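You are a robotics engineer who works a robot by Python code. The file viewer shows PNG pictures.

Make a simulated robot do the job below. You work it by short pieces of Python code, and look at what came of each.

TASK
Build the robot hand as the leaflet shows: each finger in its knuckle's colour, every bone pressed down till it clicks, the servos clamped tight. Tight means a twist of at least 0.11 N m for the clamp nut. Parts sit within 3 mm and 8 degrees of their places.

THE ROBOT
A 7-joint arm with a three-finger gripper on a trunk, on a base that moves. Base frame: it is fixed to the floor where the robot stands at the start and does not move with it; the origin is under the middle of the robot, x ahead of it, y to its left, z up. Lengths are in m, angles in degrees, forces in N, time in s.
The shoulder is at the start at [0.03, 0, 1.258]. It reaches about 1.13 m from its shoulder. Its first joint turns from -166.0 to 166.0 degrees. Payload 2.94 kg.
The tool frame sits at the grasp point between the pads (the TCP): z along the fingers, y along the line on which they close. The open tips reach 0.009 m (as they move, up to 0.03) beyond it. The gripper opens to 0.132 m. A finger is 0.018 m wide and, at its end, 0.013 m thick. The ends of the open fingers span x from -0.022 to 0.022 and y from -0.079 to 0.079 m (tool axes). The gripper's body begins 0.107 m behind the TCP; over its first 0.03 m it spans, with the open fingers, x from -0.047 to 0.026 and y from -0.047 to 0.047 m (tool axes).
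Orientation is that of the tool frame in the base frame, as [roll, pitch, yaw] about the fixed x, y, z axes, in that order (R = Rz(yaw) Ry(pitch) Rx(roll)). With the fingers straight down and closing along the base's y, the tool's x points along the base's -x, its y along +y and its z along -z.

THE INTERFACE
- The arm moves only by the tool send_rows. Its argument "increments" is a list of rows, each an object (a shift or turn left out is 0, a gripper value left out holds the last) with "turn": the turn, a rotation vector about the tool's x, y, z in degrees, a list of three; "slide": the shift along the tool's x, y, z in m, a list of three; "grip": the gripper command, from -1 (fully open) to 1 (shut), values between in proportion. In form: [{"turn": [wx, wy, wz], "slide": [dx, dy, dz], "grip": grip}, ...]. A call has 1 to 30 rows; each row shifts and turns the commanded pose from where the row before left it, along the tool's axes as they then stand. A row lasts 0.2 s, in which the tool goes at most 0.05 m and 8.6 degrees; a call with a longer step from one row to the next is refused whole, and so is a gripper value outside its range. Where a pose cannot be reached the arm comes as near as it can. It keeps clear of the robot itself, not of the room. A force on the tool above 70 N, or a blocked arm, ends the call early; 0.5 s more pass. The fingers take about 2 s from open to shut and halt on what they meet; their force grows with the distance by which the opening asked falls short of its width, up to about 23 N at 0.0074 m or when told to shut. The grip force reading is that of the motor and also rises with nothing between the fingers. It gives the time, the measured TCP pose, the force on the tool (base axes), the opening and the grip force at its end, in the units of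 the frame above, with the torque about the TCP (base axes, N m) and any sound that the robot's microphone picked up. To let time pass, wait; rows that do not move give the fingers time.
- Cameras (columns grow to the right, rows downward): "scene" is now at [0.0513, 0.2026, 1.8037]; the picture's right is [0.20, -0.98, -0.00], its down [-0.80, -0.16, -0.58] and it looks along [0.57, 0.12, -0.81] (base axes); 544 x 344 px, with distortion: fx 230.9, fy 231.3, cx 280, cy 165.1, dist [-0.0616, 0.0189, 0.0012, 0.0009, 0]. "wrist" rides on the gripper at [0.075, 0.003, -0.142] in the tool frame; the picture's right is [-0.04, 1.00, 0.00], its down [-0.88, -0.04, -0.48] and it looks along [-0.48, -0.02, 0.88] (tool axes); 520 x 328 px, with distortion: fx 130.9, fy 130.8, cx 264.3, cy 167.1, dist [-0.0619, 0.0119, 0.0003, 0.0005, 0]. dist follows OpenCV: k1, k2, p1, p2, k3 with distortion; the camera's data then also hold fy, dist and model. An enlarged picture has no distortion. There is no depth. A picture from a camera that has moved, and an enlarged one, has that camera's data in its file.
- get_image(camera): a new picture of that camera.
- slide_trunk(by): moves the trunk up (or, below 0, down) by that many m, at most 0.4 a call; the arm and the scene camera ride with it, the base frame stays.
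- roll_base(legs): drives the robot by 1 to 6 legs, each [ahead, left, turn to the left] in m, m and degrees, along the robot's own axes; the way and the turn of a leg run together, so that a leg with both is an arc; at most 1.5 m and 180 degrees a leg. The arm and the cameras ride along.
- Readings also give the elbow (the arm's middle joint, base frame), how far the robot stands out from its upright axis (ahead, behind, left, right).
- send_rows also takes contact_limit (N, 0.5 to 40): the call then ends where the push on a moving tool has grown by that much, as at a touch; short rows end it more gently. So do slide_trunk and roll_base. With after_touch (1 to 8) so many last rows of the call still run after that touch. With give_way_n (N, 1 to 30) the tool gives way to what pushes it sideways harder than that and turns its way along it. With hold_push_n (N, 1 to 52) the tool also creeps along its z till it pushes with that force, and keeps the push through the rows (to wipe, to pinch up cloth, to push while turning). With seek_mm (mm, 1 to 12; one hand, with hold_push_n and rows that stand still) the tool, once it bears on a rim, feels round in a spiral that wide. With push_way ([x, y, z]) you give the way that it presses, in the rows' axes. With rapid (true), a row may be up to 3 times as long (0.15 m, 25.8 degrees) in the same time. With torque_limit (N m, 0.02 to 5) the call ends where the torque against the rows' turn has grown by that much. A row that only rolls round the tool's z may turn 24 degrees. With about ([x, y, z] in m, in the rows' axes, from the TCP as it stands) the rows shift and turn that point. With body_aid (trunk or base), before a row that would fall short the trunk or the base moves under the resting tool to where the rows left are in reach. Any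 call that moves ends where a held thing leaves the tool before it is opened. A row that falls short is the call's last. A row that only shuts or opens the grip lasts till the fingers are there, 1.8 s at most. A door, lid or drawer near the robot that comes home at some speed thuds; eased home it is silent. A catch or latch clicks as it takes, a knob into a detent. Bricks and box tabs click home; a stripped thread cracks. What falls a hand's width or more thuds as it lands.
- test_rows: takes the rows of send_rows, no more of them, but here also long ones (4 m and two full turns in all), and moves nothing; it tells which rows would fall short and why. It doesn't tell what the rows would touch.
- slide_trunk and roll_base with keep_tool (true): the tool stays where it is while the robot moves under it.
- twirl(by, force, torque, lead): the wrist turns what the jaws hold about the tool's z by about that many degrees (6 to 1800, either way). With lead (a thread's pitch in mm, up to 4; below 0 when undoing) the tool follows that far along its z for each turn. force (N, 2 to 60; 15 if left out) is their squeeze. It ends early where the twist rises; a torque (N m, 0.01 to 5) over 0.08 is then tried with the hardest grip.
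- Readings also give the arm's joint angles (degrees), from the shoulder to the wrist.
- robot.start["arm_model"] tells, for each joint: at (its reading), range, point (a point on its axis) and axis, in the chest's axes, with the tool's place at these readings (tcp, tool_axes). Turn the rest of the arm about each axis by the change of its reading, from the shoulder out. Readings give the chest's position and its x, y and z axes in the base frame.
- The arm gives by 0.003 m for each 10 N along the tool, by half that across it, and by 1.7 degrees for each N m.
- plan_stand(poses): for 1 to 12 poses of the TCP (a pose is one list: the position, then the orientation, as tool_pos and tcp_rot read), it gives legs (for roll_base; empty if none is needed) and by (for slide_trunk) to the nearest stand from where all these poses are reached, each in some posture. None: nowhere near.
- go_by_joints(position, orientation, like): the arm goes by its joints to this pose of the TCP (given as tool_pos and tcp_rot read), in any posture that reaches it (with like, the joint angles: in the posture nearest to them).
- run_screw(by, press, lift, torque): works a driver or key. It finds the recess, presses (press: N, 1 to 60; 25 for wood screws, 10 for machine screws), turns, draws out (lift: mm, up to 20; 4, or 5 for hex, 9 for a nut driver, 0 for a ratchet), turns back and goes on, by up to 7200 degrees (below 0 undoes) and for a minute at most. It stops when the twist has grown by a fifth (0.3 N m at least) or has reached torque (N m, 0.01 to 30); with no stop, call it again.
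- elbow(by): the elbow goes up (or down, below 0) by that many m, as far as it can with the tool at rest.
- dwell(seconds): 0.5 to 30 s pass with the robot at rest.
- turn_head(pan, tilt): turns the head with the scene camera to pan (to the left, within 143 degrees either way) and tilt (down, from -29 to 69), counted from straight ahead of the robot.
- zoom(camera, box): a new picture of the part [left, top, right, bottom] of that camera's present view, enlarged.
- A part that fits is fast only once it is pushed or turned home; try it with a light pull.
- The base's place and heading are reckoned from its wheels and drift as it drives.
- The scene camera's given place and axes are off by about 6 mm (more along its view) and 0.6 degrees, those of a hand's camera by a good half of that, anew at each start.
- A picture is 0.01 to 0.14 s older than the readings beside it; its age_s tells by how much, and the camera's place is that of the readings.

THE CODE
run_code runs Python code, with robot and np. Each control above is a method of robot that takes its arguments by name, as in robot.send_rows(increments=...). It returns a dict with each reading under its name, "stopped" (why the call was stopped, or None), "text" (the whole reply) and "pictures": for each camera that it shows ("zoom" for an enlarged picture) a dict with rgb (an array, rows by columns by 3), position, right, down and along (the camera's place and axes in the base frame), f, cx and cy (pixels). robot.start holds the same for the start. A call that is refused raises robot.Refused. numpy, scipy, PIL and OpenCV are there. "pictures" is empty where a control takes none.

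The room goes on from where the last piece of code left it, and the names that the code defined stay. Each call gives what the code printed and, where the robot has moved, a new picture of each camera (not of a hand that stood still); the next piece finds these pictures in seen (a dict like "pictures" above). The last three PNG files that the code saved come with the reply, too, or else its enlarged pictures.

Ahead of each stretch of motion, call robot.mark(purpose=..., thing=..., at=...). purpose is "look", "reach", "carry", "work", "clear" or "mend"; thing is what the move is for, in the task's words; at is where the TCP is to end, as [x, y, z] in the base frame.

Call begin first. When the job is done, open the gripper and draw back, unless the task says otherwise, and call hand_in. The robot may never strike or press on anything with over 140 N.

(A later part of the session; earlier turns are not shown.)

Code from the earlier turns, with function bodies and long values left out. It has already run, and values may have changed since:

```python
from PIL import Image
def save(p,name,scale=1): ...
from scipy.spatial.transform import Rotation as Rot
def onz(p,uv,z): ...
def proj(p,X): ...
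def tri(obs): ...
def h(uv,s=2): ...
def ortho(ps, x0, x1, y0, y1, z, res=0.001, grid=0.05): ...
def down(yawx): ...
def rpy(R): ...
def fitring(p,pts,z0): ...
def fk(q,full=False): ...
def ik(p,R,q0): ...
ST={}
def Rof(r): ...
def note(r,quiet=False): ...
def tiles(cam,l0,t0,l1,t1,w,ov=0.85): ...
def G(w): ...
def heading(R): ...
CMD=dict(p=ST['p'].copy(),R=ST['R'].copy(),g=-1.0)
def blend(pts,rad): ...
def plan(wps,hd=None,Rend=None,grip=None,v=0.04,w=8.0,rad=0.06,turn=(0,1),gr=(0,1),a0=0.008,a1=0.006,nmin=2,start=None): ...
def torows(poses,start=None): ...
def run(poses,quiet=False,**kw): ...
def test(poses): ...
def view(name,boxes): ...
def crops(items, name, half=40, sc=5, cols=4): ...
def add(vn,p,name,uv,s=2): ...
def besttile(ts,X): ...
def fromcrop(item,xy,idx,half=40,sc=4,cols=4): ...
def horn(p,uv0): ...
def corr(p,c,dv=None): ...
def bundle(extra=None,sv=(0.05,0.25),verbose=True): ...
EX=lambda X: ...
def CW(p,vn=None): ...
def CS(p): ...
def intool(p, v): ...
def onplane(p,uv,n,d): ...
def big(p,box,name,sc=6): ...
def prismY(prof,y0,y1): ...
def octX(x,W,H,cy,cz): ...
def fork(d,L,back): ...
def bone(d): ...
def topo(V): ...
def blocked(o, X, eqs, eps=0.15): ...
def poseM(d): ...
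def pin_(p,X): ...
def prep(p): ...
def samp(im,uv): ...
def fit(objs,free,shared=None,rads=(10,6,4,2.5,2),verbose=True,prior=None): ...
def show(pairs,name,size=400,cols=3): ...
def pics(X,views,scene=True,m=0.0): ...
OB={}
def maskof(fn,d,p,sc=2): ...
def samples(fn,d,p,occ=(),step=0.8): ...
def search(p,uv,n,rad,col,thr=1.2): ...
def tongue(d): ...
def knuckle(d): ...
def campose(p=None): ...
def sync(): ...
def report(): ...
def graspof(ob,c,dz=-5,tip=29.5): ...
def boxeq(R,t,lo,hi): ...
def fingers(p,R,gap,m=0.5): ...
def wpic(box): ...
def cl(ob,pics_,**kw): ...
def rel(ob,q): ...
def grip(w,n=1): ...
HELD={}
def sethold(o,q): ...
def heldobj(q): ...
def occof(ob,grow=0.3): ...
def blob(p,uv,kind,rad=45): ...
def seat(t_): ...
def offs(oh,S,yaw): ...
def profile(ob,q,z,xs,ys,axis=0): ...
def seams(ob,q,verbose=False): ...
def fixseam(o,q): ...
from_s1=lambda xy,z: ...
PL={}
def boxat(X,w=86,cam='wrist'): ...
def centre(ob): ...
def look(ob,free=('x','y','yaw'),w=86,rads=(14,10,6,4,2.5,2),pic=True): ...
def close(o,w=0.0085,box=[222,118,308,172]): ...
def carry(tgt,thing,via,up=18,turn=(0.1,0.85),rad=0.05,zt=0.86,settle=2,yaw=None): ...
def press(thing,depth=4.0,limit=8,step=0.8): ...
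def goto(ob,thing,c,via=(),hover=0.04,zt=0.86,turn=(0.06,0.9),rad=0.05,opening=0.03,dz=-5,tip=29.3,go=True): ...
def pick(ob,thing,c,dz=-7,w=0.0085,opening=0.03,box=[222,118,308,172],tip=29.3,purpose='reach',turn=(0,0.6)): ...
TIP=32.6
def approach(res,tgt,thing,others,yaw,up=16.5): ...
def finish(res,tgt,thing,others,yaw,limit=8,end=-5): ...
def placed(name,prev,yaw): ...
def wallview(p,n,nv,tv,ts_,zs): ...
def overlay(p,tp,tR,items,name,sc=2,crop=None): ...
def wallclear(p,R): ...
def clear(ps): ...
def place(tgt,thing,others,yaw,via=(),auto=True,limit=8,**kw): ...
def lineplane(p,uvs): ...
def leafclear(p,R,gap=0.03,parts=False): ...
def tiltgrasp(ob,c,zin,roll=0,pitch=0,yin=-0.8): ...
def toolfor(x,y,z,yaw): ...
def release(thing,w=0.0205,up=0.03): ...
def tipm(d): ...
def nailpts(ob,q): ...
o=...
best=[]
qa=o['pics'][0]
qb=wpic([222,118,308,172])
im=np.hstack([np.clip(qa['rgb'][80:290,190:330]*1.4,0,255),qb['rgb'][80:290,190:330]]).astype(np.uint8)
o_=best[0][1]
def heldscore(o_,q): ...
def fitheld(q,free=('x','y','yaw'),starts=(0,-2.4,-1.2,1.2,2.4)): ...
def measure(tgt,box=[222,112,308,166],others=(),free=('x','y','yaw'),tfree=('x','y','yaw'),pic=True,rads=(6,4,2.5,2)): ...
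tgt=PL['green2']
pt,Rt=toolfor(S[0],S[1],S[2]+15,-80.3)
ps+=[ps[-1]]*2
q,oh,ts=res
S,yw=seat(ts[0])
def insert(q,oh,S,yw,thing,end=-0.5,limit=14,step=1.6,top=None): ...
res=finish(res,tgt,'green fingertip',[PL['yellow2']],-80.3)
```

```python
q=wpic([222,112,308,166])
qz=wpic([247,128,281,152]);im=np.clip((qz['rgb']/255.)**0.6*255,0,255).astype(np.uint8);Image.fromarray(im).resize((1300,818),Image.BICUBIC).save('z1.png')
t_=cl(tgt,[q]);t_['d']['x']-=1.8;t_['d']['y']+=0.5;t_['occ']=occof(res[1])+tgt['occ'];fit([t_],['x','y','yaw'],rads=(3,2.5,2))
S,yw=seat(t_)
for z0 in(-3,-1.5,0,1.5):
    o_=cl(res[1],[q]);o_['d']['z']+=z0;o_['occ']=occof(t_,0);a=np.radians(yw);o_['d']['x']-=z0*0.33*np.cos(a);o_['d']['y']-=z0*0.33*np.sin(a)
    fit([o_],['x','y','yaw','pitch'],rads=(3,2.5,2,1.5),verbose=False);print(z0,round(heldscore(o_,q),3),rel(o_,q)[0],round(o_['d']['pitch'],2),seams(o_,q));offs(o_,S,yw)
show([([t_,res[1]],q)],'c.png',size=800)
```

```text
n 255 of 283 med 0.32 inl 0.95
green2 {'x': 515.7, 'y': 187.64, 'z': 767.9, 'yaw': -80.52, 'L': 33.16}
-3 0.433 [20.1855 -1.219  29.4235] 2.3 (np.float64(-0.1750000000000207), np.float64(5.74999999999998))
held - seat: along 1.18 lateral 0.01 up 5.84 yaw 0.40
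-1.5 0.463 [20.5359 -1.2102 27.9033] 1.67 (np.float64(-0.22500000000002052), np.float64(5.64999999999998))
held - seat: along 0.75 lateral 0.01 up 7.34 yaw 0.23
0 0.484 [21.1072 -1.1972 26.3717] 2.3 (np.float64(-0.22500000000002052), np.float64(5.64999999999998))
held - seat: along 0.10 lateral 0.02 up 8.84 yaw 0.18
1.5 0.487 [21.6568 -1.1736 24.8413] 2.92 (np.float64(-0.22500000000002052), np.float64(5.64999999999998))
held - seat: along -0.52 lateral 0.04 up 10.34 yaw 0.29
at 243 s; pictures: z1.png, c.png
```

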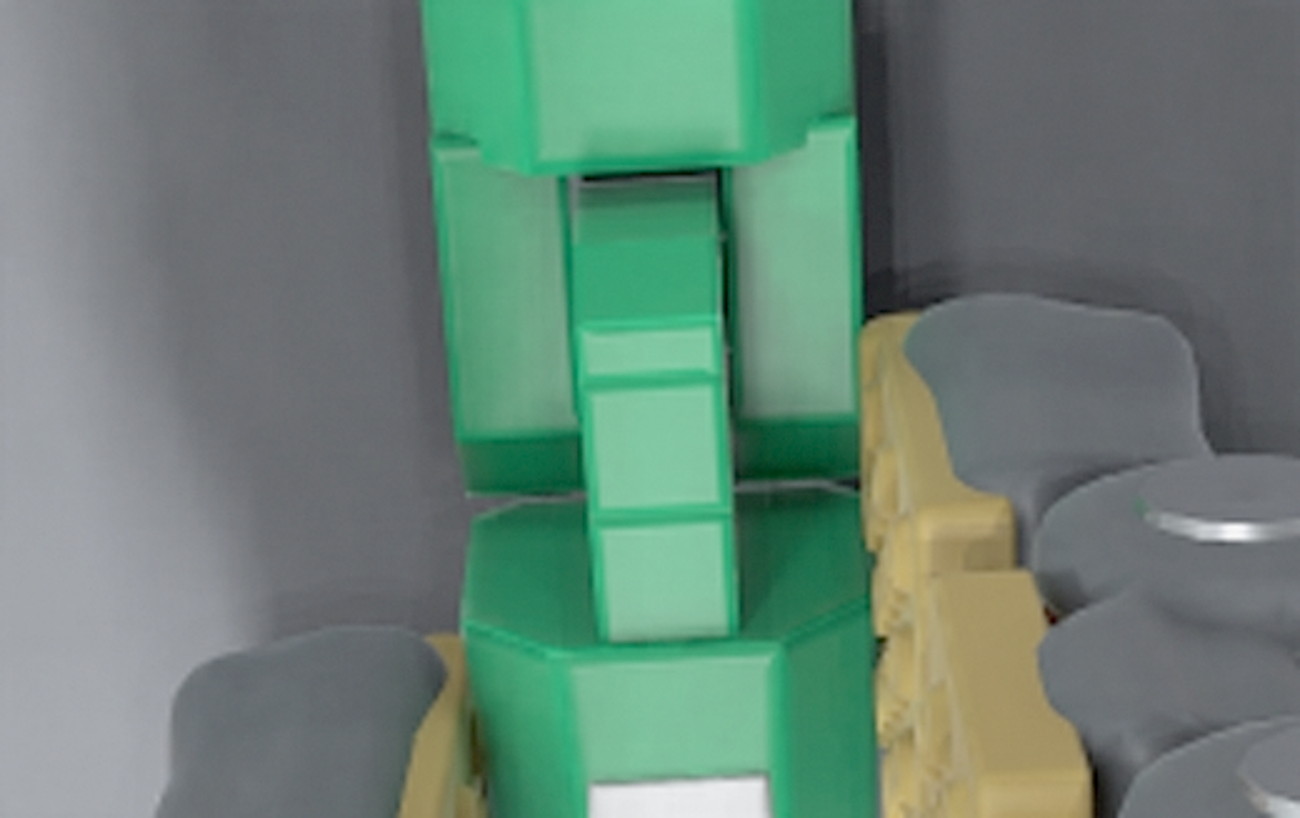

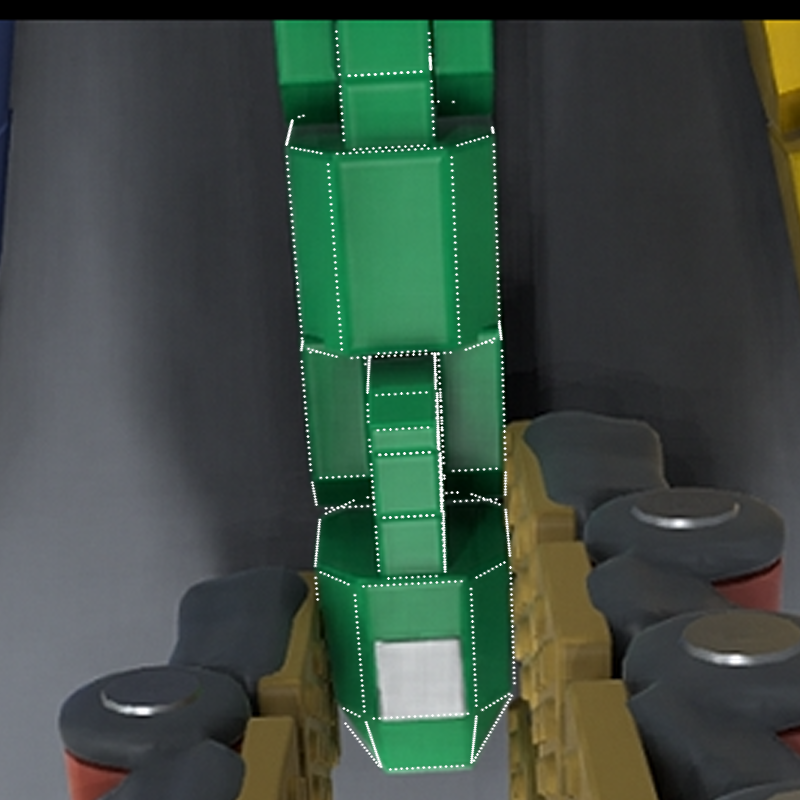

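```python
p0,R0=sync();f0=np.array(ST['r']['contact_force']);t0=np.array(ST['r']['torque'])
back=-R0[:,0]*np.array([1,1,0])*0.0003
ps=[(p0+back-[0,0,0.0007*k],R0,CMD['g']) for k in range(1,5)];ps+=[ps[-1]]*4
robot.mark(purpose='work',thing='green fingertip',at=[float(x) for x in ps[-1][0]])
r=run(ps);report()
print('force in tool',np.array(r['mean force'])@R0,'torque in tool',np.array(r['torque'])@R0)
q=wpic([222,112,308,166]);qz=wpic([247,128,281,152]);im=np.clip((qz['rgb']/255.)**0.6*255,0,255).astype(np.uint8);Image.fromarray(im).resize((1300,818),Image.BICUBIC).save('z1.png')
```

```text
clock: 244.5 | tool_pos: [0.5261, 0.1353, 0.8047] | tcp_rot: [179.6, 3.0, 99.1] | contact_force: [-1.9, 0.9, 8.3] | mean force: [-1.24, 0.63, 7.98] | torque: [0.18, -0.01, 0.02] | finger_gap: 0.0168 | grasp_force: 17.3 | joint angles: [-35.3, 16.5, 60.8, 94.9, -18.3, 8.9, 134.3] | joints allow a turn about the tool's z of: [40.0, -360.0] | chest position: [0.1766, -0.0756, 1.2539]
err mm [0.8 0.1 3.3] deg [-0.02 -0.07  0.19]
cam-derived [526.  136.7 804.1] hd 99.1 tilt [ 0.82 -2.89] | err [0.65 1.51 2.72] [-0.01 -0.02  0.19]
force in tool [ 0.4001 -1.0804 -8.0179] torque in tool [-0.0388  0.1764 -0.017 ]
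at 245 s; pictures: scene, wrist, z1.png
```

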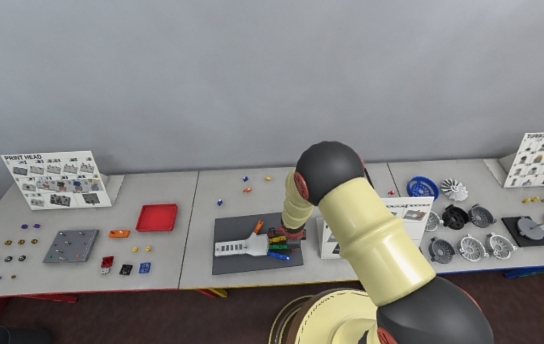

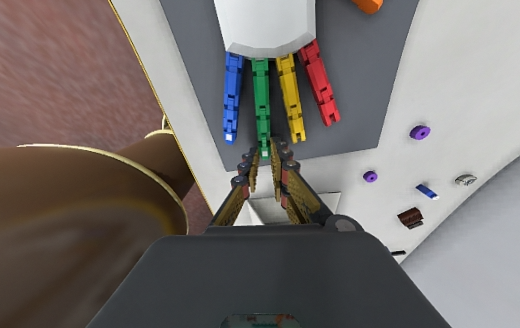

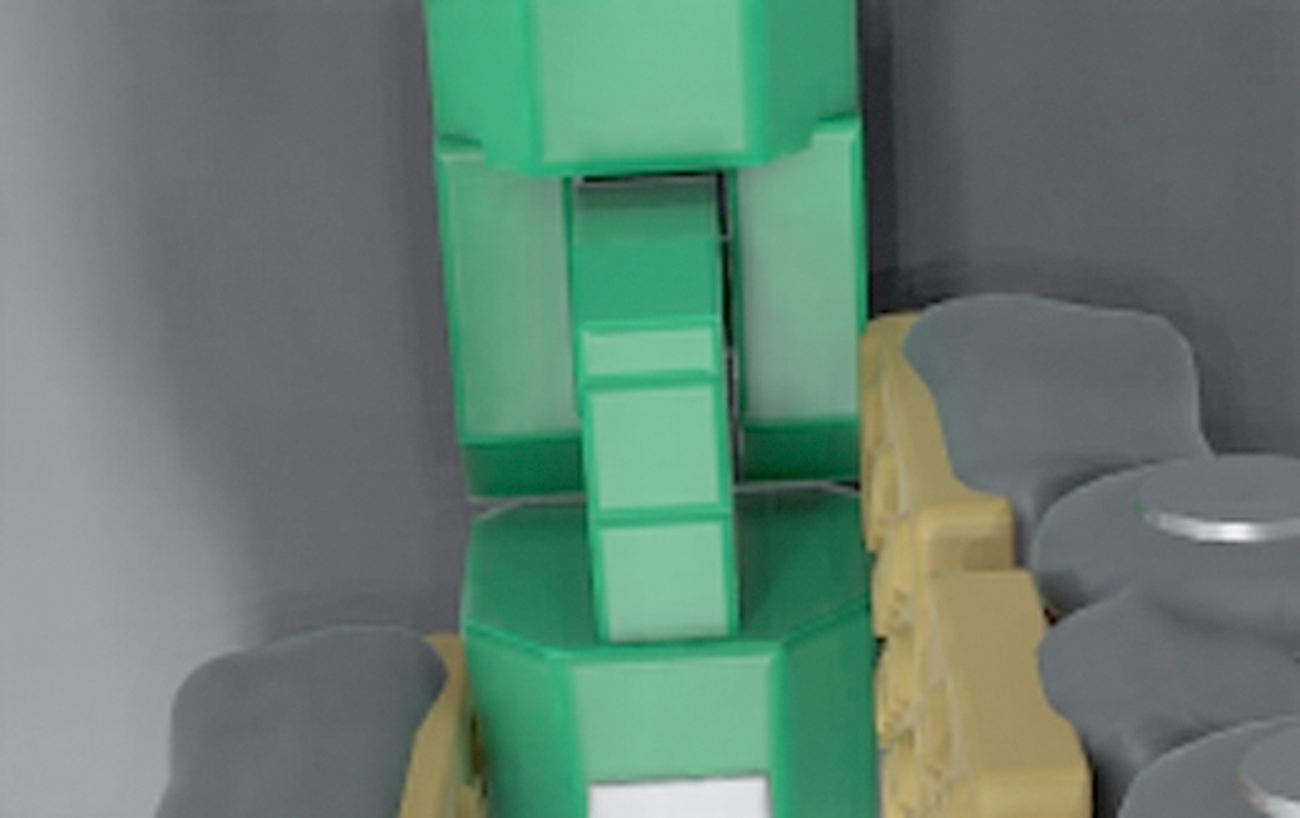

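```python
pc=CMD['p'].copy();R0=CMD['R'];side=R0[:,1]*0.0011
p1=pc+[0,0,0.003];p2=p1+side
ps=[(pc+[0,0,0.0018],R0,CMD['g']),(p1+side*0.5,R0,CMD['g']),(p2,R0,CMD['g']),(p2,R0,CMD['g'])]
robot.mark(purpose='mend',thing='green fingertip',at=[float(x) for x in p2])
r=run(ps);print('force in tool',np.array(r['contact_force'])@R0)
ps=[(p2-[0,0,0.0012*k],R0,CMD['g']) for k in range(1,13)]
robot.mark(purpose='work',thing='green fingertip',at=[float(x) for x in ps[-1][0]])
r=run(ps,contact_limit=10);report()
res=measure(tgt,others=[PL['yellow2']],free=('x','y','yaw','pitch'),rads=(10,6,4,2.5,2));q,oh,ts=res;S,yw=seat(ts[0]);e=offs(oh,S,yw)
```

```text
clock: 245.4 | tool_pos: [0.5272, 0.1341, 0.8043] | tcp_rot: [179.8, 3.3, 99.1] | contact_force: [-0.7, -0.3, 0.2] | torque: [0.01, 0.03, -0.01] | finger_gap: 0.0168 | grasp_force: 17.0 | joint angles: [-35.4, 16.3, 60.9, 94.8, -18.6, 9.5, 134.7] | joints allow a turn about the tool's z of: [40.0, -360.0] | chest position: [0.1761, -0.074, 1.2545]
err mm [ 0.8 -1.3 -0.1] deg [-0.35  0.08  0.17]
force in tool [-0.198  -0.7369 -0.1943]
clock: 248.3 | tool_pos: [0.5256, 0.1361, 0.7957] | tcp_rot: [179.8, 3.3, 99.1] | contact_force: [-2.7, -0.2, 2.6] | torque: [-0.01, 0.08, 0.01] | finger_gap: 0.0168 | grasp_force: 17.5 | joint angles: [-35.4, 17.4, 61.7, 93.3, -19.0, 9.1, 135.1] | joints allow a turn about the tool's z of: [40.0, -360.0] | chest position: [0.1766, -0.0743, 1.2532] | heard: snap | stopped in row 12: the force on the tool changed by as much as was asked; the commanded pose now lies on the row's line, as far along as the tool got
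STOPPED stopped in row 12: the force on the tool changed by as much as was asked; the commanded pose now lies on the row's line, as far along as the tool got
cam-derived [527.6 135.8 795. ] hd 99.12 tilt [ 0.77 -3.22] | err [ 1.99 -0.26 -0.75] [ 0.01 -0.05  0.02]
held scores [(0, np.float64(0.37), np.float64(21.1))]
in tool [21.37 -1.35 26.36] ypr [1.07 5.1  0.03]
  green2 seen - map [-0.3, 0.91, 0.0, 0.17]
  yellow2 seen - map [-0.27, 1.24, 0.0, 0.33]
held - seat: along 0.11 lateral -0.06 up -0.50 yaw 0.13
at 248 s; pictures: scene, wrist, c.png
```

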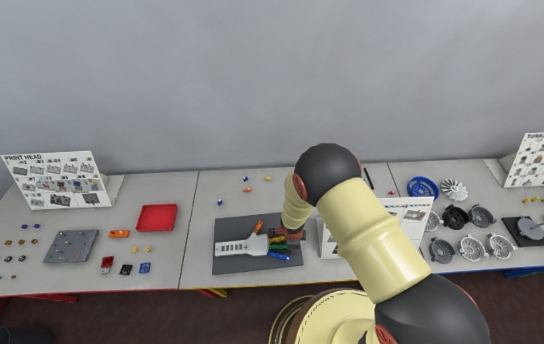

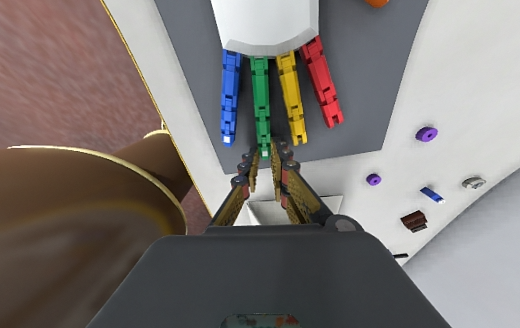

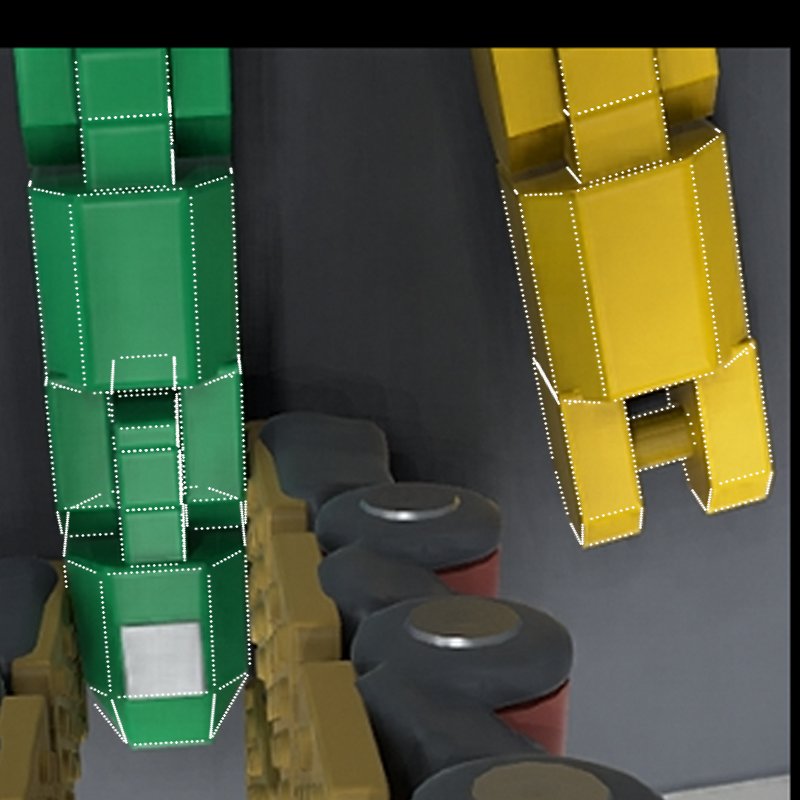

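```python
placed('green3',PL['green2'],-80.3);HELD['level']=False
r=release('green fingertip',w=0.023)
q=wpic([222,105,308,159]);save(q,'z1.png',2)
r=goto(OB['yellow3'],'yellow fingertip',20,via=[],zt=0.85,dz=-7.3,tip=TIP,rad=0.05,turn=(0.05,0.9))
if r and not r['stopped']:
    o,q=look(OB['yellow3'],('x','y','yaw','xm'),pic=False);OB['yellow3']=o
    v=view('w17',[boxat((830,440,760)),boxat((770,410,756))])
    o=pick(OB['yellow3'],'yellow fingertip',20,dz=-7.3,tip=TIP)
```

```text
err mm [-1.7 -0.6  0.5] deg [-0.02  0.15 -0.02]
released; force [-0.1, -0.5, 1.0] gap 0.0226 []
17 rows; ['every row is in reach']
clearance: leaflet 0.080 (row 0 of 17), wall 0.027
err mm [-0.   0.1  0.2] deg [ 0.1  0.1 -0.1]
cam-derived [860.5 318.8 822.3] hd 87.34 tilt [-0.17  0.23] | err [ 0.83 -0.1   0.98] [ 0.23  0.17 -0.15]
n 274 of 425 med 0.29 inl 0.9
yellow3 {'x': 859.87, 'y': 340.34, 'z': 756, 'yaw': -92.02, 'xm': 14.82}
cam in tool [ 0.0738  0.0039 -0.1422] [0.2419 0.1055 0.1057]
clearance: leaflet 0.289 (row 0 of 7), wall 0.027
err mm [-1.6 -1.3 -0.1] deg [ 0.29 -0.21 -0.18]
n 188 of 353 med 0.39 inl 0.79
yellow3 {'x': 860.9, 'y': 339.67, 'z': 756, 'yaw': -92.26, 'xm': 14.82}
before closing [20.98  0.32 24.77] force [-0.7, -0.5, 0.8]
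clock: 257.6 | tool_pos: [0.8582, 0.3186, 0.7826] | tcp_rot: [179.9, -0.2, 87.8] | contact_force: [-0.3, 0.0, 0.1] | mean force: [0.22, -0.06, 0.1] | torque: [0.0, -0.01, 0.01] | finger_gap: 0.0167 | grasp_force: 18.5 | joint angles: [-31.1, 65.1, 25.1, 42.5, 0.2, 46.7, 123.1] | joints allow a turn about the tool's z of: [40.0, -290.0] | chest position: [0.1806, -0.0729, 1.2528]
n 280 of 404 med 0.39 inl 0.94
yellow3 {'x': 858.92, 'y': 340.6, 'z': 756, 'yaw': -90.87, 'xm': 14.82}
in tool [20.38 -1.31 26.71] ypr [ 1.2  -0.14 -0.22]
at 258 s; pictures: scene, wrist, z1.png, c.png
```

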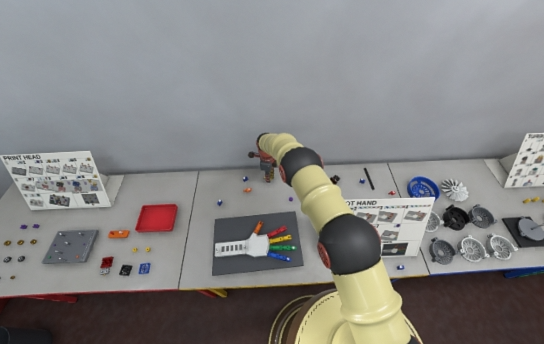

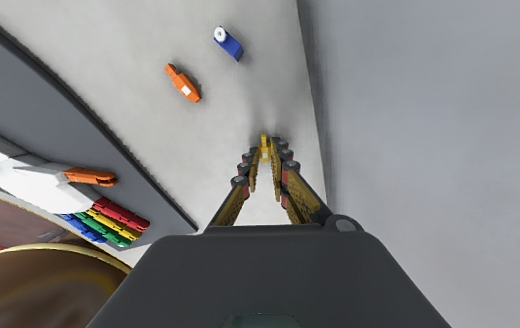

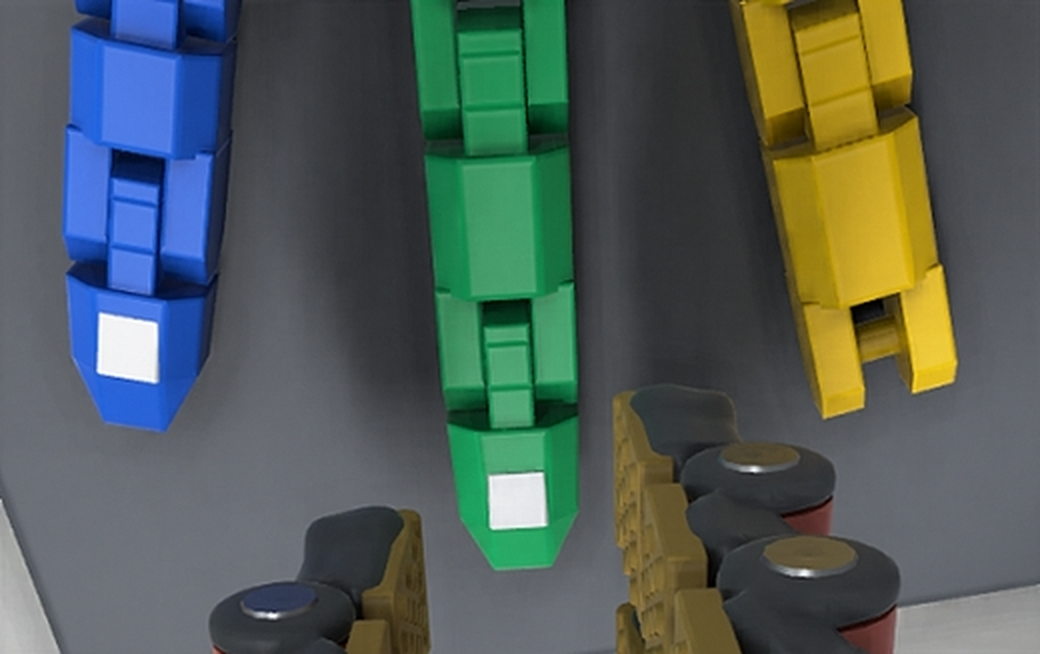

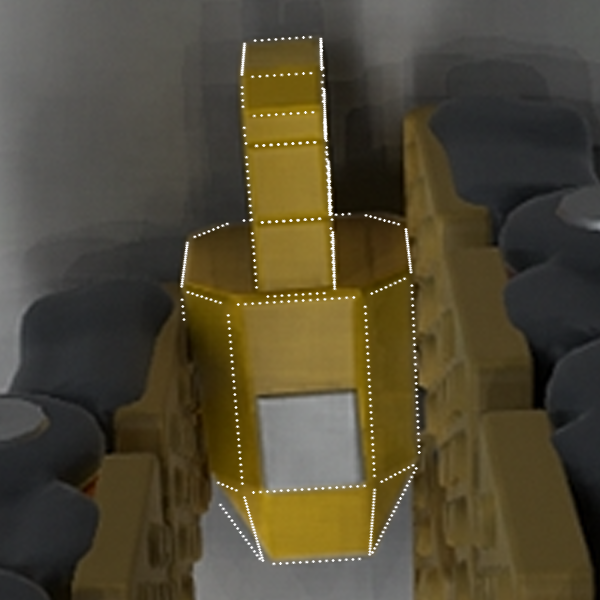

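```python
HELD['tl']=HELD['tl']+[0.33,0,-1.0]
def measure(tgt,box=[222,112,308,166],others=(),free=('x','y','yaw'),tfree=('x','y','yaw'),pic=True,rads=(6,4,2.5,2)):
    q=wpic(box);oh=fitheld(q,free,(0,-2.4,-1.2,1.2,2.4) if 'pitch' not in free else (0,))
    if 'Wt' in oh['full'] and oh.get('seam',True):fixseam(oh,q)
    sethold(oh,q)
    al=[tgt]+list(others);ts=[cl(t_,[q]) for t_ in al]
    for t_ in ts:t_['occ']=occof(oh)+t_.get('occ',[])
    pre=[cl(t_,[q]) for t_ in (ts[1:] or ts)];fit(pre,['x','y'],rads=(14,10,6,4,2.5),verbose=False)
    sh=np.mean([[a_['d'][n]-b_['d'][n] for n in'xy'] for a_,b_ in zip(pre,al[1:] or al)],0)
    for t_ in ts:t_['d']['x']+=sh[0];t_['d']['y']+=sh[1]
    fit(ts,list(tfree),rads=(4,3,2.5,2),verbose=False)
    for a_,b_ in zip(ts,al):print(' ',a_['name'],'seen - map',[round(float(a_['d'][n]-b_['d'][n]),2) for n in('x','y','z','yaw')])
    if pic:show([([oh]+ts,q)],'c.png',size=800)
    return q,oh,ts
def insert(q,oh,S,yw,thing,end=-0.5,limit=14,step=1.6,top=None):
    up=oh['d']['z']-S[2];top=min(up,max(14.5,up-1.5) if top is None else top)
    p1,Rt=toolfor(S[0],S[1],S[2]+top,yw);CMD.update(p=q['tp'].copy(),R=q['tR'].copy())
    n=int(np.ceil((top-end)/step));ups=[top]+([top-0.4] if up<17 else [])+[top+(end-top)*k/n for k in range(1,n+1)]
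    istip=oh['fn'] is tipm
    ps=[(p1+[0,0,(u_-top)*0.001]+(Rt[:,1]*0.001*np.interp(u_,[11.5,13.5],[0.8,0.25]) if istip else 0),Rt,CMD['g']) for u_ in ups]
    robot.mark(purpose='work',thing=thing,at=[float(x) for x in ps[-1][0]])
    r=run(ps,contact_limit=limit);report();return r
res=place(PL['yellow2'],'yellow fingertip',[PL['red2']],-66.6,via=[],zt=0.85,up=22,rad=0.05,turn=(0.15,0.9),limit=9)
```

```text
20 rows; ['every row is in reach']
clearance: leaflet 0.060 (row 17 of 20), wall 0.028
clock: 262.4 | tool_pos: [0.5772, 0.1415, 0.8154] | tcp_rot: [-179.9, 0.4, 112.1] | contact_force: [-0.5, 0.0, 0.1] | mean force: [-0.01, 0.06, -0.22] | torque: [-0.01, -0.03, 0.0] | finger_gap: 0.0167 | grasp_force: 18.3 | joint angles: [-30.5, 20.7, 54.2, 93.4, -1.7, 11.6, 100.1] | joints allow a turn about the tool's z of: [70.0, -270.0] | chest position: [0.1774, -0.075, 1.2537]
err mm [-1.4  0.2 -0.2] deg [-0.41 -0.06 -0.1 ]
cam-derived [576.9 141.1 815.1] hd 112.09 tilt [-0.01 -0.47] | err [-1.64 -0.17 -0.47] [-0.47  0.01 -0.11]
held scores [(0, np.float64(0.44), np.float64(21.0)), (1.2, np.float64(0.43), np.float64(21.1)), (-1.2, np.float64(0.41), np.float64(20.6)), (-2.4, np.float64(0.33), np.float64(18.3)), (2.4, np.float64(0.33), np.float64(23.0))]
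in tool [20.73 -1.33 25.71] ypr [ 0.96 -0.14 -0.22]
  yellow2 seen - map [-2.1, 0.85, 0.0, 0.37]
  red2 seen - map [-2.28, 0.91, 0.0, 0.31]
held - seat: along 1.28 lateral -0.28 up 21.38 yaw -0.42
clock: 266.4 | tool_pos: [0.5767, 0.1415, 0.7942] | tcp_rot: [-179.8, -0.1, 112.6] | contact_force: [2.1, -2.7, -1.2] | torque: [-0.05, -0.06, 0.0] | finger_gap: 0.0167 | grasp_force: 18.6 | joint angles: [-30.4, 23.4, 54.8, 91.5, 0.1, 10.1, 97.8] | joints allow a turn about the tool's z of: [230.0, -260.0] | chest position: [0.1778, -0.0754, 1.2537] | heard: snap | stopped in row 18: the force on the tool changed by as much as was asked; the commanded pose now lies on the row's line, as far along as the tool got
STOPPED stopped in row 18: the force on the tool changed by as much as was asked; the commanded pose now lies on the row's line, as far along as the tool got
cam-derived [577.5 141.  794.6] hd 112.5 tilt [-0.08 -0.19] | err [ 0.84 -0.53  0.35] [-0.21 -0.14 -0.1 ]
held scores [(0, np.float64(0.37), np.float64(20.9))]
in tool [20.57 -1.43 25.71] ypr [ 0.81 -1.02 -0.22]
  yellow2 seen - map [-1.31, -0.43, 0.0, 0.19]
  red2 seen - map [-1.39, -0.4, 0.0, 0.23]
held - seat: along 0.20 lateral -0.08 up 0.90 yaw 0.03
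at 266 s; pictures: scene, wrist, c.png
```

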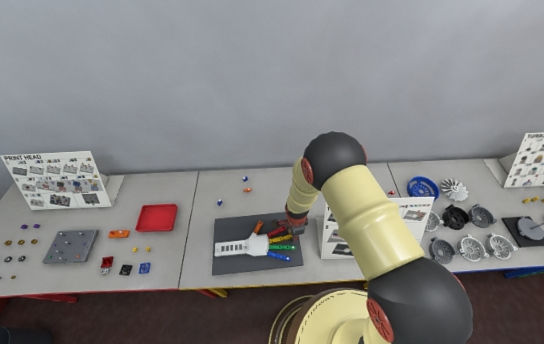

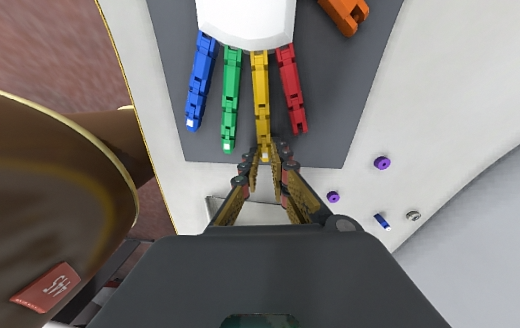

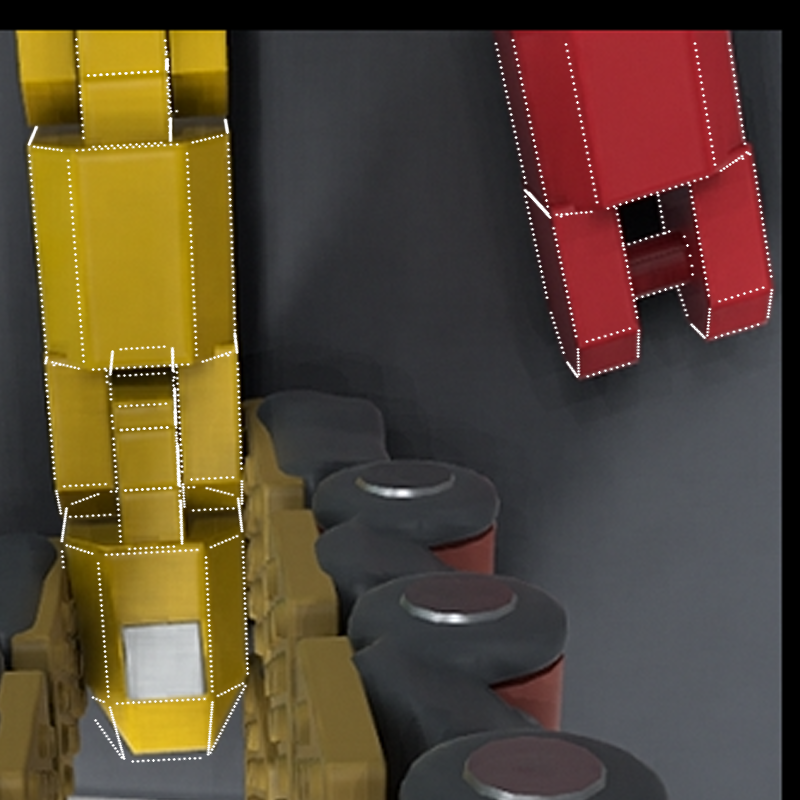

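```python
placed('yellow3',PL['yellow2'],-66.6)
def pick(ob,thing,c,dz=-7,w=0.0085,opening=0.03,box=[222,118,308,172],tip=29.3,purpose='reach',turn=(0,0.6)):
    pg,hg=graspof(ob,c,dz,tip);p0,_=sync()
    if hg<30:hg+=360
    ps=plan([pg+[0,0,min(0.035,0.75*(p0[2]-pg[2]))],pg],hd=hg,grip=G(opening),turn=turn,gr=(0,0.25),a1=0.003,rad=0.02)
    robot.mark(purpose=purpose,thing=thing,at=[float(x) for x in pg])
    r=run(ps,quiet=True)
    if r['stopped']:return
    q=wpic(box);o=cl(ob,[q]);fit([o],['x','y','yaw'],rads=(14,10,6,4,2.5,2));tl,Rl=rel(o,q);print('before closing',tl.round(2),'force',r['contact_force'])
    if abs(tl[1])>3.5 or abs(tl[0]-c)>2.2 or abs(tl[2]-(tip+dz))>2.5 or r['contact_force'][2]>3.5:
        print('NOT CLOSING');show([(o,q)],'c.png',size=600);return
    o=close(o,w,box);dz_=(tl[2]-HELD['tl'][2])/2;HELD['tl']=HELD['tl']+[-dz_*(71-HELD['tl'][0])/165,0,dz_];return o
r=release('yellow fingertip',w=0.023)
r=goto(OB['red3'],'red fingertip',19.8,via=[[0.81,0.18,0.85]],zt=0.85,dz=-7.3,tip=TIP,rad=[0.03,0.14,0.04],turn=(0.05,0.9))
if r and not r['stopped']:
    o,q=look(OB['red3'],('x','y','yaw','xm'),pic=False);OB['red3']=o
    o=pick(OB['red3'],'red fingertip',19.8,dz=-7.3,tip=TIP)
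```

```text
err mm [0.  1.5 0.6] deg [0.52 0.16 0.2 ]
released; force [0.3, 0.1, 0.4] gap 0.0228 []
25 rows; ['every row is in reach']
clearance: leaflet 0.057 (row 4 of 25), wall 0.118
err mm [-1.2  0.6 -0.3] deg [-0.14 -0.17  0.05]
cam-derived [ 896.4 -320.7  820.3] hd 113.49 tilt [ 0.17 -0.04] | err [-0.21  1.15 -1.01] [-0.04 -0.17  0.04]
n 318 of 413 med 0.28 inl 0.8
red3 {'x': 887.28, 'y': -302.95, 'z': 756, 'yaw': -67.1, 'xm': 12.59}
err mm [-0.9 -0.8  1. ] deg [-0.04  0.09  0.1 ]
n 271 of 341 med 0.36 inl 0.78
red3 {'x': 888.13, 'y': -304.15, 'z': 756, 'yaw': -67.16, 'xm': 12.59}
before closing [20.34  1.   25.43] force [1.1, -0.2, 0.1]
clock: 277.2 | tool_pos: [0.8942, -0.323, 0.7817] | tcp_rot: [-179.9, -0.1, 113.0] | contact_force: [-1.1, 0.1, 0.7] | mean force: [-0.04, -0.13, 0.13] | torque: [0.0, 0.0, -0.01] | finger_gap: 0.0171 | grasp_force: 17.9 | joint angles: [19.5, 60.0, 28.3, 49.2, 0.2, 42.2, 47.3] | joints allow a turn about the tool's z of: [120.0, -220.0] | chest position: [0.1796, -0.0814, 1.2539]
n 334 of 395 med 0.27 inl 0.89
red3 {'x': 886.76, 'y': -304.46, 'z': 756, 'yaw': -65.82, 'xm': 12.59}
in tool [19.99 -1.21 25.09] ypr [ 1.15 -0.07 -0.05]
at 277 s; pictures: scene, wrist, c.png
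```

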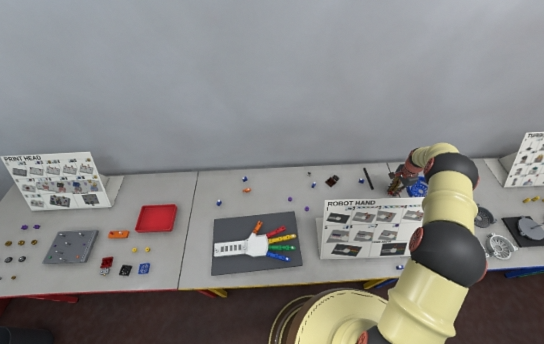

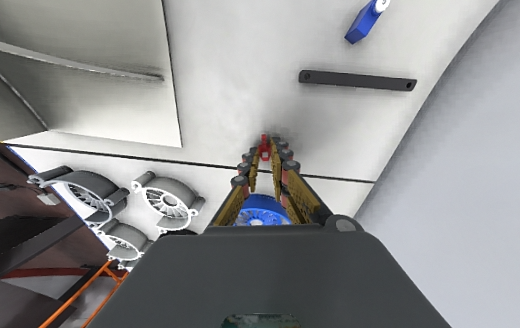

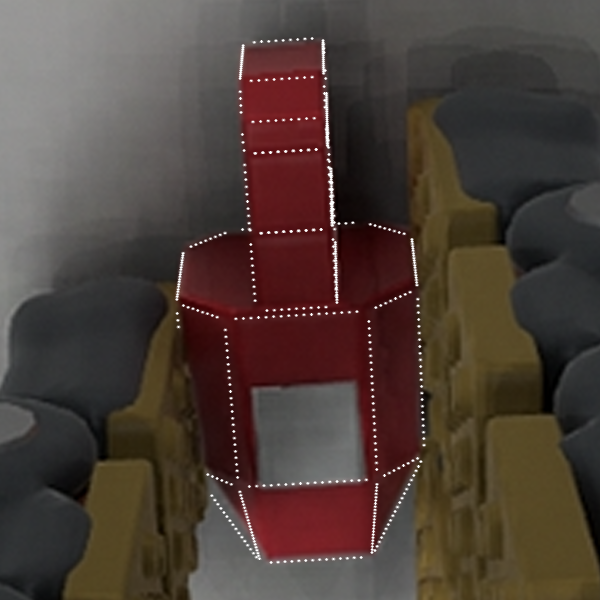

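```python
res=place(PL['red2'],'red fingertip',[PL['yellow3']],-52.4,via=[[0.81,0.20,0.85]],zt=0.85,up=22,rad=[0.04,0.14,0.04],turn=(0.3,0.9),limit=9)
```

```text
29 rows; ['every row is in reach']
clearance: leaflet 0.079 (row 22 of 29), wall 0.114
clock: 283.7 | tool_pos: [0.6195, 0.1749, 0.8152] | tcp_rot: [180.0, -0.2, 126.3] | contact_force: [0.6, 0.3, -0.5] | mean force: [0.14, 0.27, 0.04] | torque: [0.03, 0.02, -0.01] | finger_gap: 0.0171 | grasp_force: 17.8 | joint angles: [-31.2, 26.5, 49.0, 88.1, 0.6, 16.2, 84.3] | joints allow a turn about the tool's z of: [80.0, -250.0] | chest position: [0.1769, -0.0751, 1.2544]
err mm [-0.2  0.8  0. ] deg [ 0.16  0.12 -0.15]
cam-derived [621.  173.6 814.7] hd 126.22 tilt [-0.1   0.14] | err [ 1.28 -0.5  -0.42] [ 0.14  0.1  -0.22]
held scores [(2.4, np.float64(0.44), np.float64(21.7)), (1.2, np.float64(0.44), np.float64(21.6)), (0, np.float64(0.37), np.float64(20.5)), (-1.2, np.float64(0.33), np.float64(19.2)), (-2.4, np.float64(0.31), np.float64(18.6))]
in tool [21.32 -1.32 25.25] ypr [ 1.05 -0.07 -0.05]
  red2 seen - map [-0.66, -1.35, 0.0, 0.31]
  yellow3 seen - map [-0.45, -1.02, 0.0, 1.13]
held - seat: along -0.95 lateral 1.89 up 21.64 yaw -0.44
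holding for a check
at 284 s; pictures: scene, wrist, c.png
```

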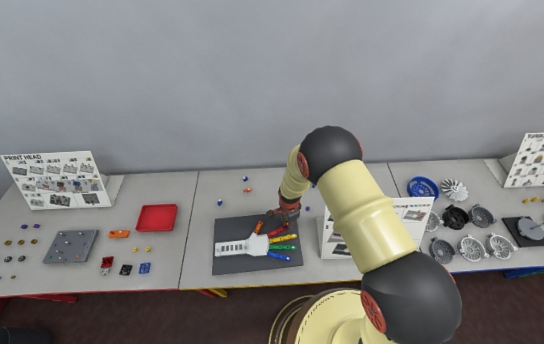

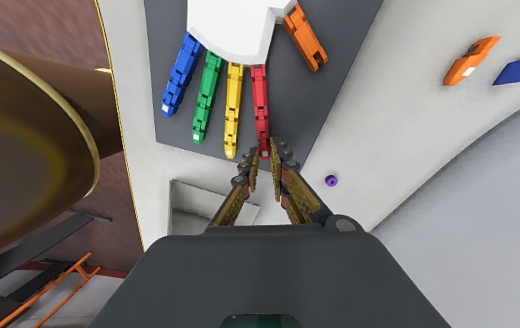

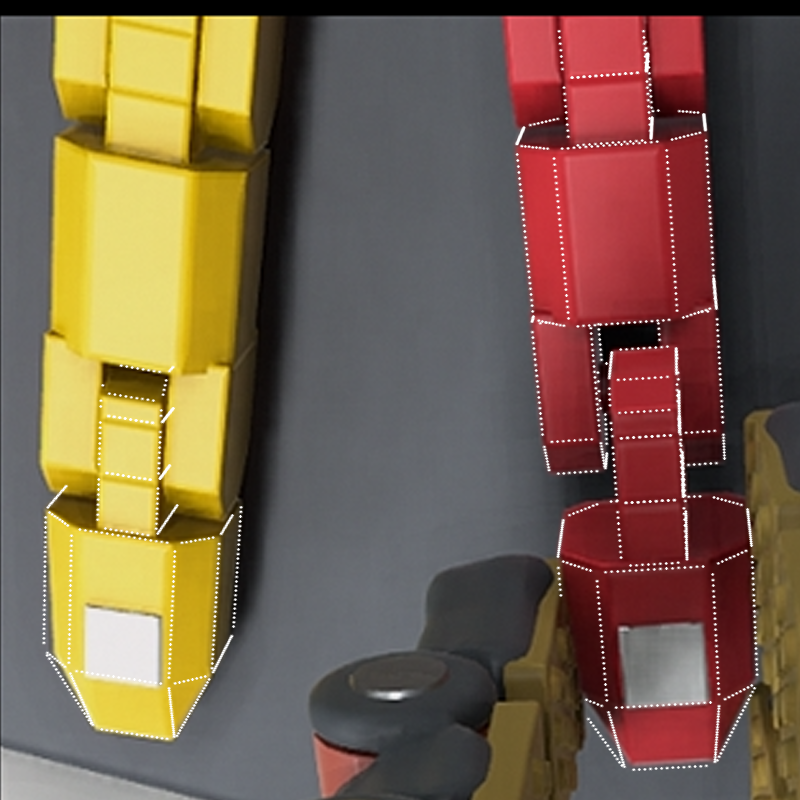

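```python
qa=o['pics'][0];qb=wpic([222,118,308,172])
im=np.hstack([np.clip(qa['rgb'][80:290,190:330]*1.6,0,255),np.clip(qb['rgb'][80:290,190:330]*1.3,0,255)]).astype(np.uint8)
Image.fromarray(im).resize((1120,840),Image.BICUBIC).save('c0.png')
q,oh,ts=res
for z0 in(-1.5,0,1.5):
    o_=cl(oh,[q]);o_['d']['z']+=z0;a=np.radians(-52.4);o_['d']['x']-=z0*0.33*np.cos(a);o_['d']['y']-=z0*0.33*np.sin(a)
    fit([o_],['x','y','yaw','pitch'],rads=(3,2.5,2,1.5),verbose=False);print(z0,round(heldscore(o_,q),3),rel(o_,q)[0],round(o_['d']['pitch'],2),seams(o_,q))
```

```text
-1.5 0.505 [20.8463 -1.3756 26.751 ] 1.94 (np.float64(-0.2750000000000208), np.float64(5.649999999999979))
0 0.511 [21.3136 -1.3417 25.2524] 2.78 (np.float64(-0.37500000000001954), np.float64(5.649999999999981))
1.5 0.471 [21.8742 -1.3143 23.7541] 3.33 (np.float64(-0.37500000000001954), np.float64(5.649999999999981))
at 284 s; pictures: c0.png
```

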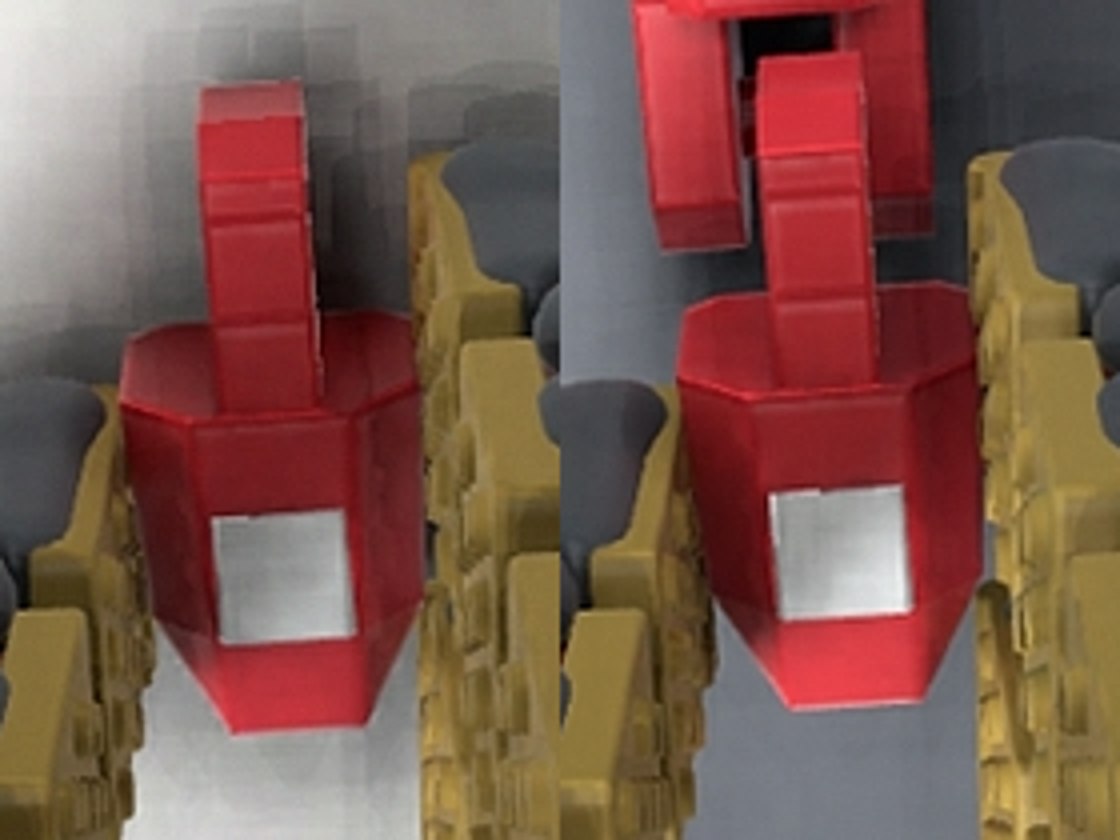

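```python
HELD['Rl']=HELD['Rl']@Rot.from_euler('y',1.8,degrees=True).as_matrix()
tgt=PL['red2'];res=measure(tgt,others=[PL['yellow3']],pic=False)
res,e=approach(res,tgt,'red fingertip',[PL['yellow3']],-52.3,up=17)
if np.linalg.norm(e[:2])<1.8:res=finish(res,tgt,'red fingertip',[PL['yellow3']],-52.3,limit=9)
```

```text
held scores [(-1.2, np.float64(0.5), np.float64(21.3)), (0, np.float64(0.49), np.float64(21.3)), (1.2, np.float64(0.46), np.float64(21.7)), (-2.4, np.float64(0.33), np.float64(19.2)), (2.4, np.float64(0.31), np.float64(23.6))]
in tool [21.58 -1.35 25.25] ypr [ 1.14  1.73 -0.05]
  red2 seen - map [-0.67, -1.34, 0.0, 0.31]
  yellow3 seen - map [-0.45, -1.02, 0.0, 1.14]
err mm [-2.3  1.8  0. ] deg [-0.34  0.12  0.04]
held scores [(-1.2, np.float64(0.52), np.float64(21.3)), (0, np.float64(0.52), np.float64(21.3)), (1.2, np.float64(0.49), np.float64(21.8)), (-2.4, np.float64(0.35), np.float64(19.2)), (2.4, np.float64(0.34), np.float64(23.6))]
in tool [21.58 -1.31 25.25] ypr [ 0.97  1.73 -0.05]
  red2 seen - map [-0.48, 0.86, 0.0, 0.11]
  yellow3 seen - map [-0.28, 1.39, 0.0, 1.13]
held - seat: along -0.14 lateral -0.18 up 16.51 yaw -0.02
clock: 289.0 | tool_pos: [0.6194, 0.1738, 0.7938] | tcp_rot: [179.9, -0.1, 126.6] | contact_force: [-2.2, 1.2, 0.6] | torque: [0.04, 0.03, -0.04] | finger_gap: 0.0171 | grasp_force: 17.7 | joint angles: [-30.9, 29.0, 49.6, 86.6, 0.7, 14.5, 83.7] | joints allow a turn about the tool's z of: [80.0, -250.0] | chest position: [0.1767, -0.0749, 1.2544] | heard: snap | stopped in row 16: the force on the tool changed by as much as was asked; the commanded pose now lies on the row's line, as far along as the tool got
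STOPPED stopped in row 16: the force on the tool changed by as much as was asked; the commanded pose now lies on the row's line, as far along as the tool got
cam-derived [620.2 173.9 793.6] hd 126.56 tilt [0.01 0.21] | err [ 0.81  0.12 -0.16] [ 0.07  0.01 -0.04]
held scores [(0, np.float64(0.39), np.float64(21.5))]
in tool [21.83 -1.5  25.25] ypr [ 1.81  1.63 -0.05]
  red2 seen - map [-0.85, 1.08, 0.0, 0.38]
  yellow3 seen - map [-0.77, 1.2, 0.0, 1.48]
held - seat: along -0.13 lateral -0.15 up 0.55 yaw 0.59
at 289 s; pictures: scene, wrist, c.png
```

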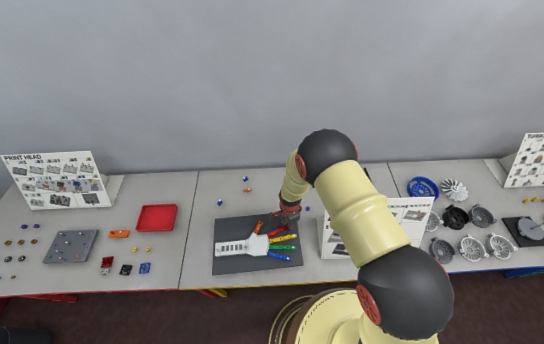

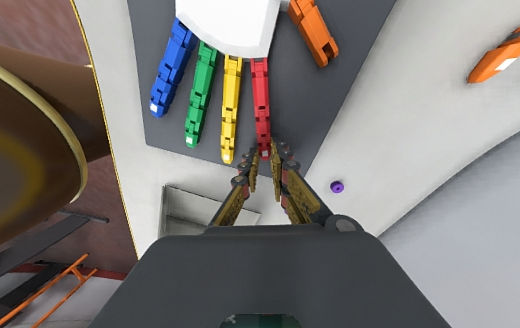

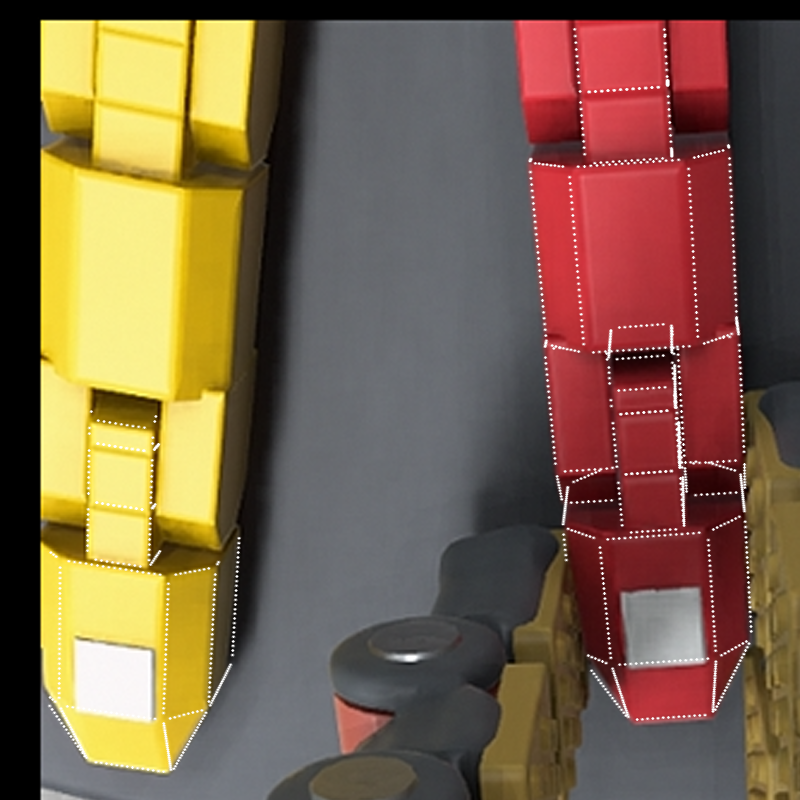

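```python
placed('red3',PL['red2'],-52.3)
r=release('red fingertip',w=0.023)
v=view('w18',[[150,40,350,166]]);save(v['t'][0],'z1.png',2)
r=goto(OB['orange3'],'orange thumb tip',24,via=[],zt=0.85,dz=-7.3,tip=TIP,rad=0.05,turn=(0.05,0.9))
if r and not r['stopped']:
    o,q=look(OB['orange3'],('x','y','yaw','xm'),pic=False);OB['orange3']=o
    v=view('w19',[boxat((830,440,760)),boxat((672,526,760)),boxat((455,450,790)),boxat((475,390,780)),boxat((485,335,790))])
    o=pick(OB['orange3'],'orange thumb tip',24,dz=-7.3,tip=TIP)
```

```text
err mm [0.4 0.8 1.1] deg [-0.13  0.07  0.04]
released; force [0.2, -0.1, 0.2] gap 0.0229 []
cam in tool [ 0.0746  0.0019 -0.1414] [0.0654 0.0686 0.1118]
15 rows; ['every row is in reach']
clearance: leaflet 0.080 (row 0 of 15), wall 0.087
err mm [-0. -1. -1.] deg [-0.17 -0.1   0.38]
cam-derived [778.4 402.8 820.6] hd 120.39 tilt [ 0.2  -0.12] | err [ 0.71 -1.49 -0.69] [-0.12 -0.2   0.37]
n 247 of 367 med 0.41 inl 0.78
orange3 {'x': 765.51, 'y': 424.99, 'z': 756, 'yaw': -61.98, 'xm': 18.34}
cam in tool [ 0.0734  0.0029 -0.1416] [ 0.0473 -0.018   0.056 ]
err mm [-1.1  1.5 -1.2] deg [ 0.13  0.18 -0.32]
n 316 of 441 med 0.59 inl 0.74
orange3 {'x': 764.8, 'y': 424.88, 'z': 756, 'yaw': -62.29, 'xm': 18.34}
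before closing [23.44 -0.42 23.75] force [0.0, 0.8, -0.4]
clock: 296.9 | tool_pos: [0.776, 0.4052, 0.78] | tcp_rot: [-179.9, -0.2, 117.7] | contact_force: [-0.3, 0.4, 0.3] | mean force: [0.11, 0.17, -0.04] | torque: [0.0, 0.0, -0.02] | finger_gap: 0.0167 | grasp_force: 17.9 | joint angles: [-40.0, 63.1, 25.6, 46.7, 0.3, 44.2, 102.0] | joints allow a turn about the tool's z of: [70.0, -270.0] | chest position: [0.1788, -0.0718, 1.2542]
n 318 of 418 med 0.58 inl 0.81
orange3 {'x': 764.61, 'y': 424.83, 'z': 756, 'yaw': -62.72, 'xm': 18.34}
in tool [23.35 -0.79 23.58] ypr [-0.48 -0.2   0.11]
at 297 s; pictures: scene, wrist, z1.png, c.png
```

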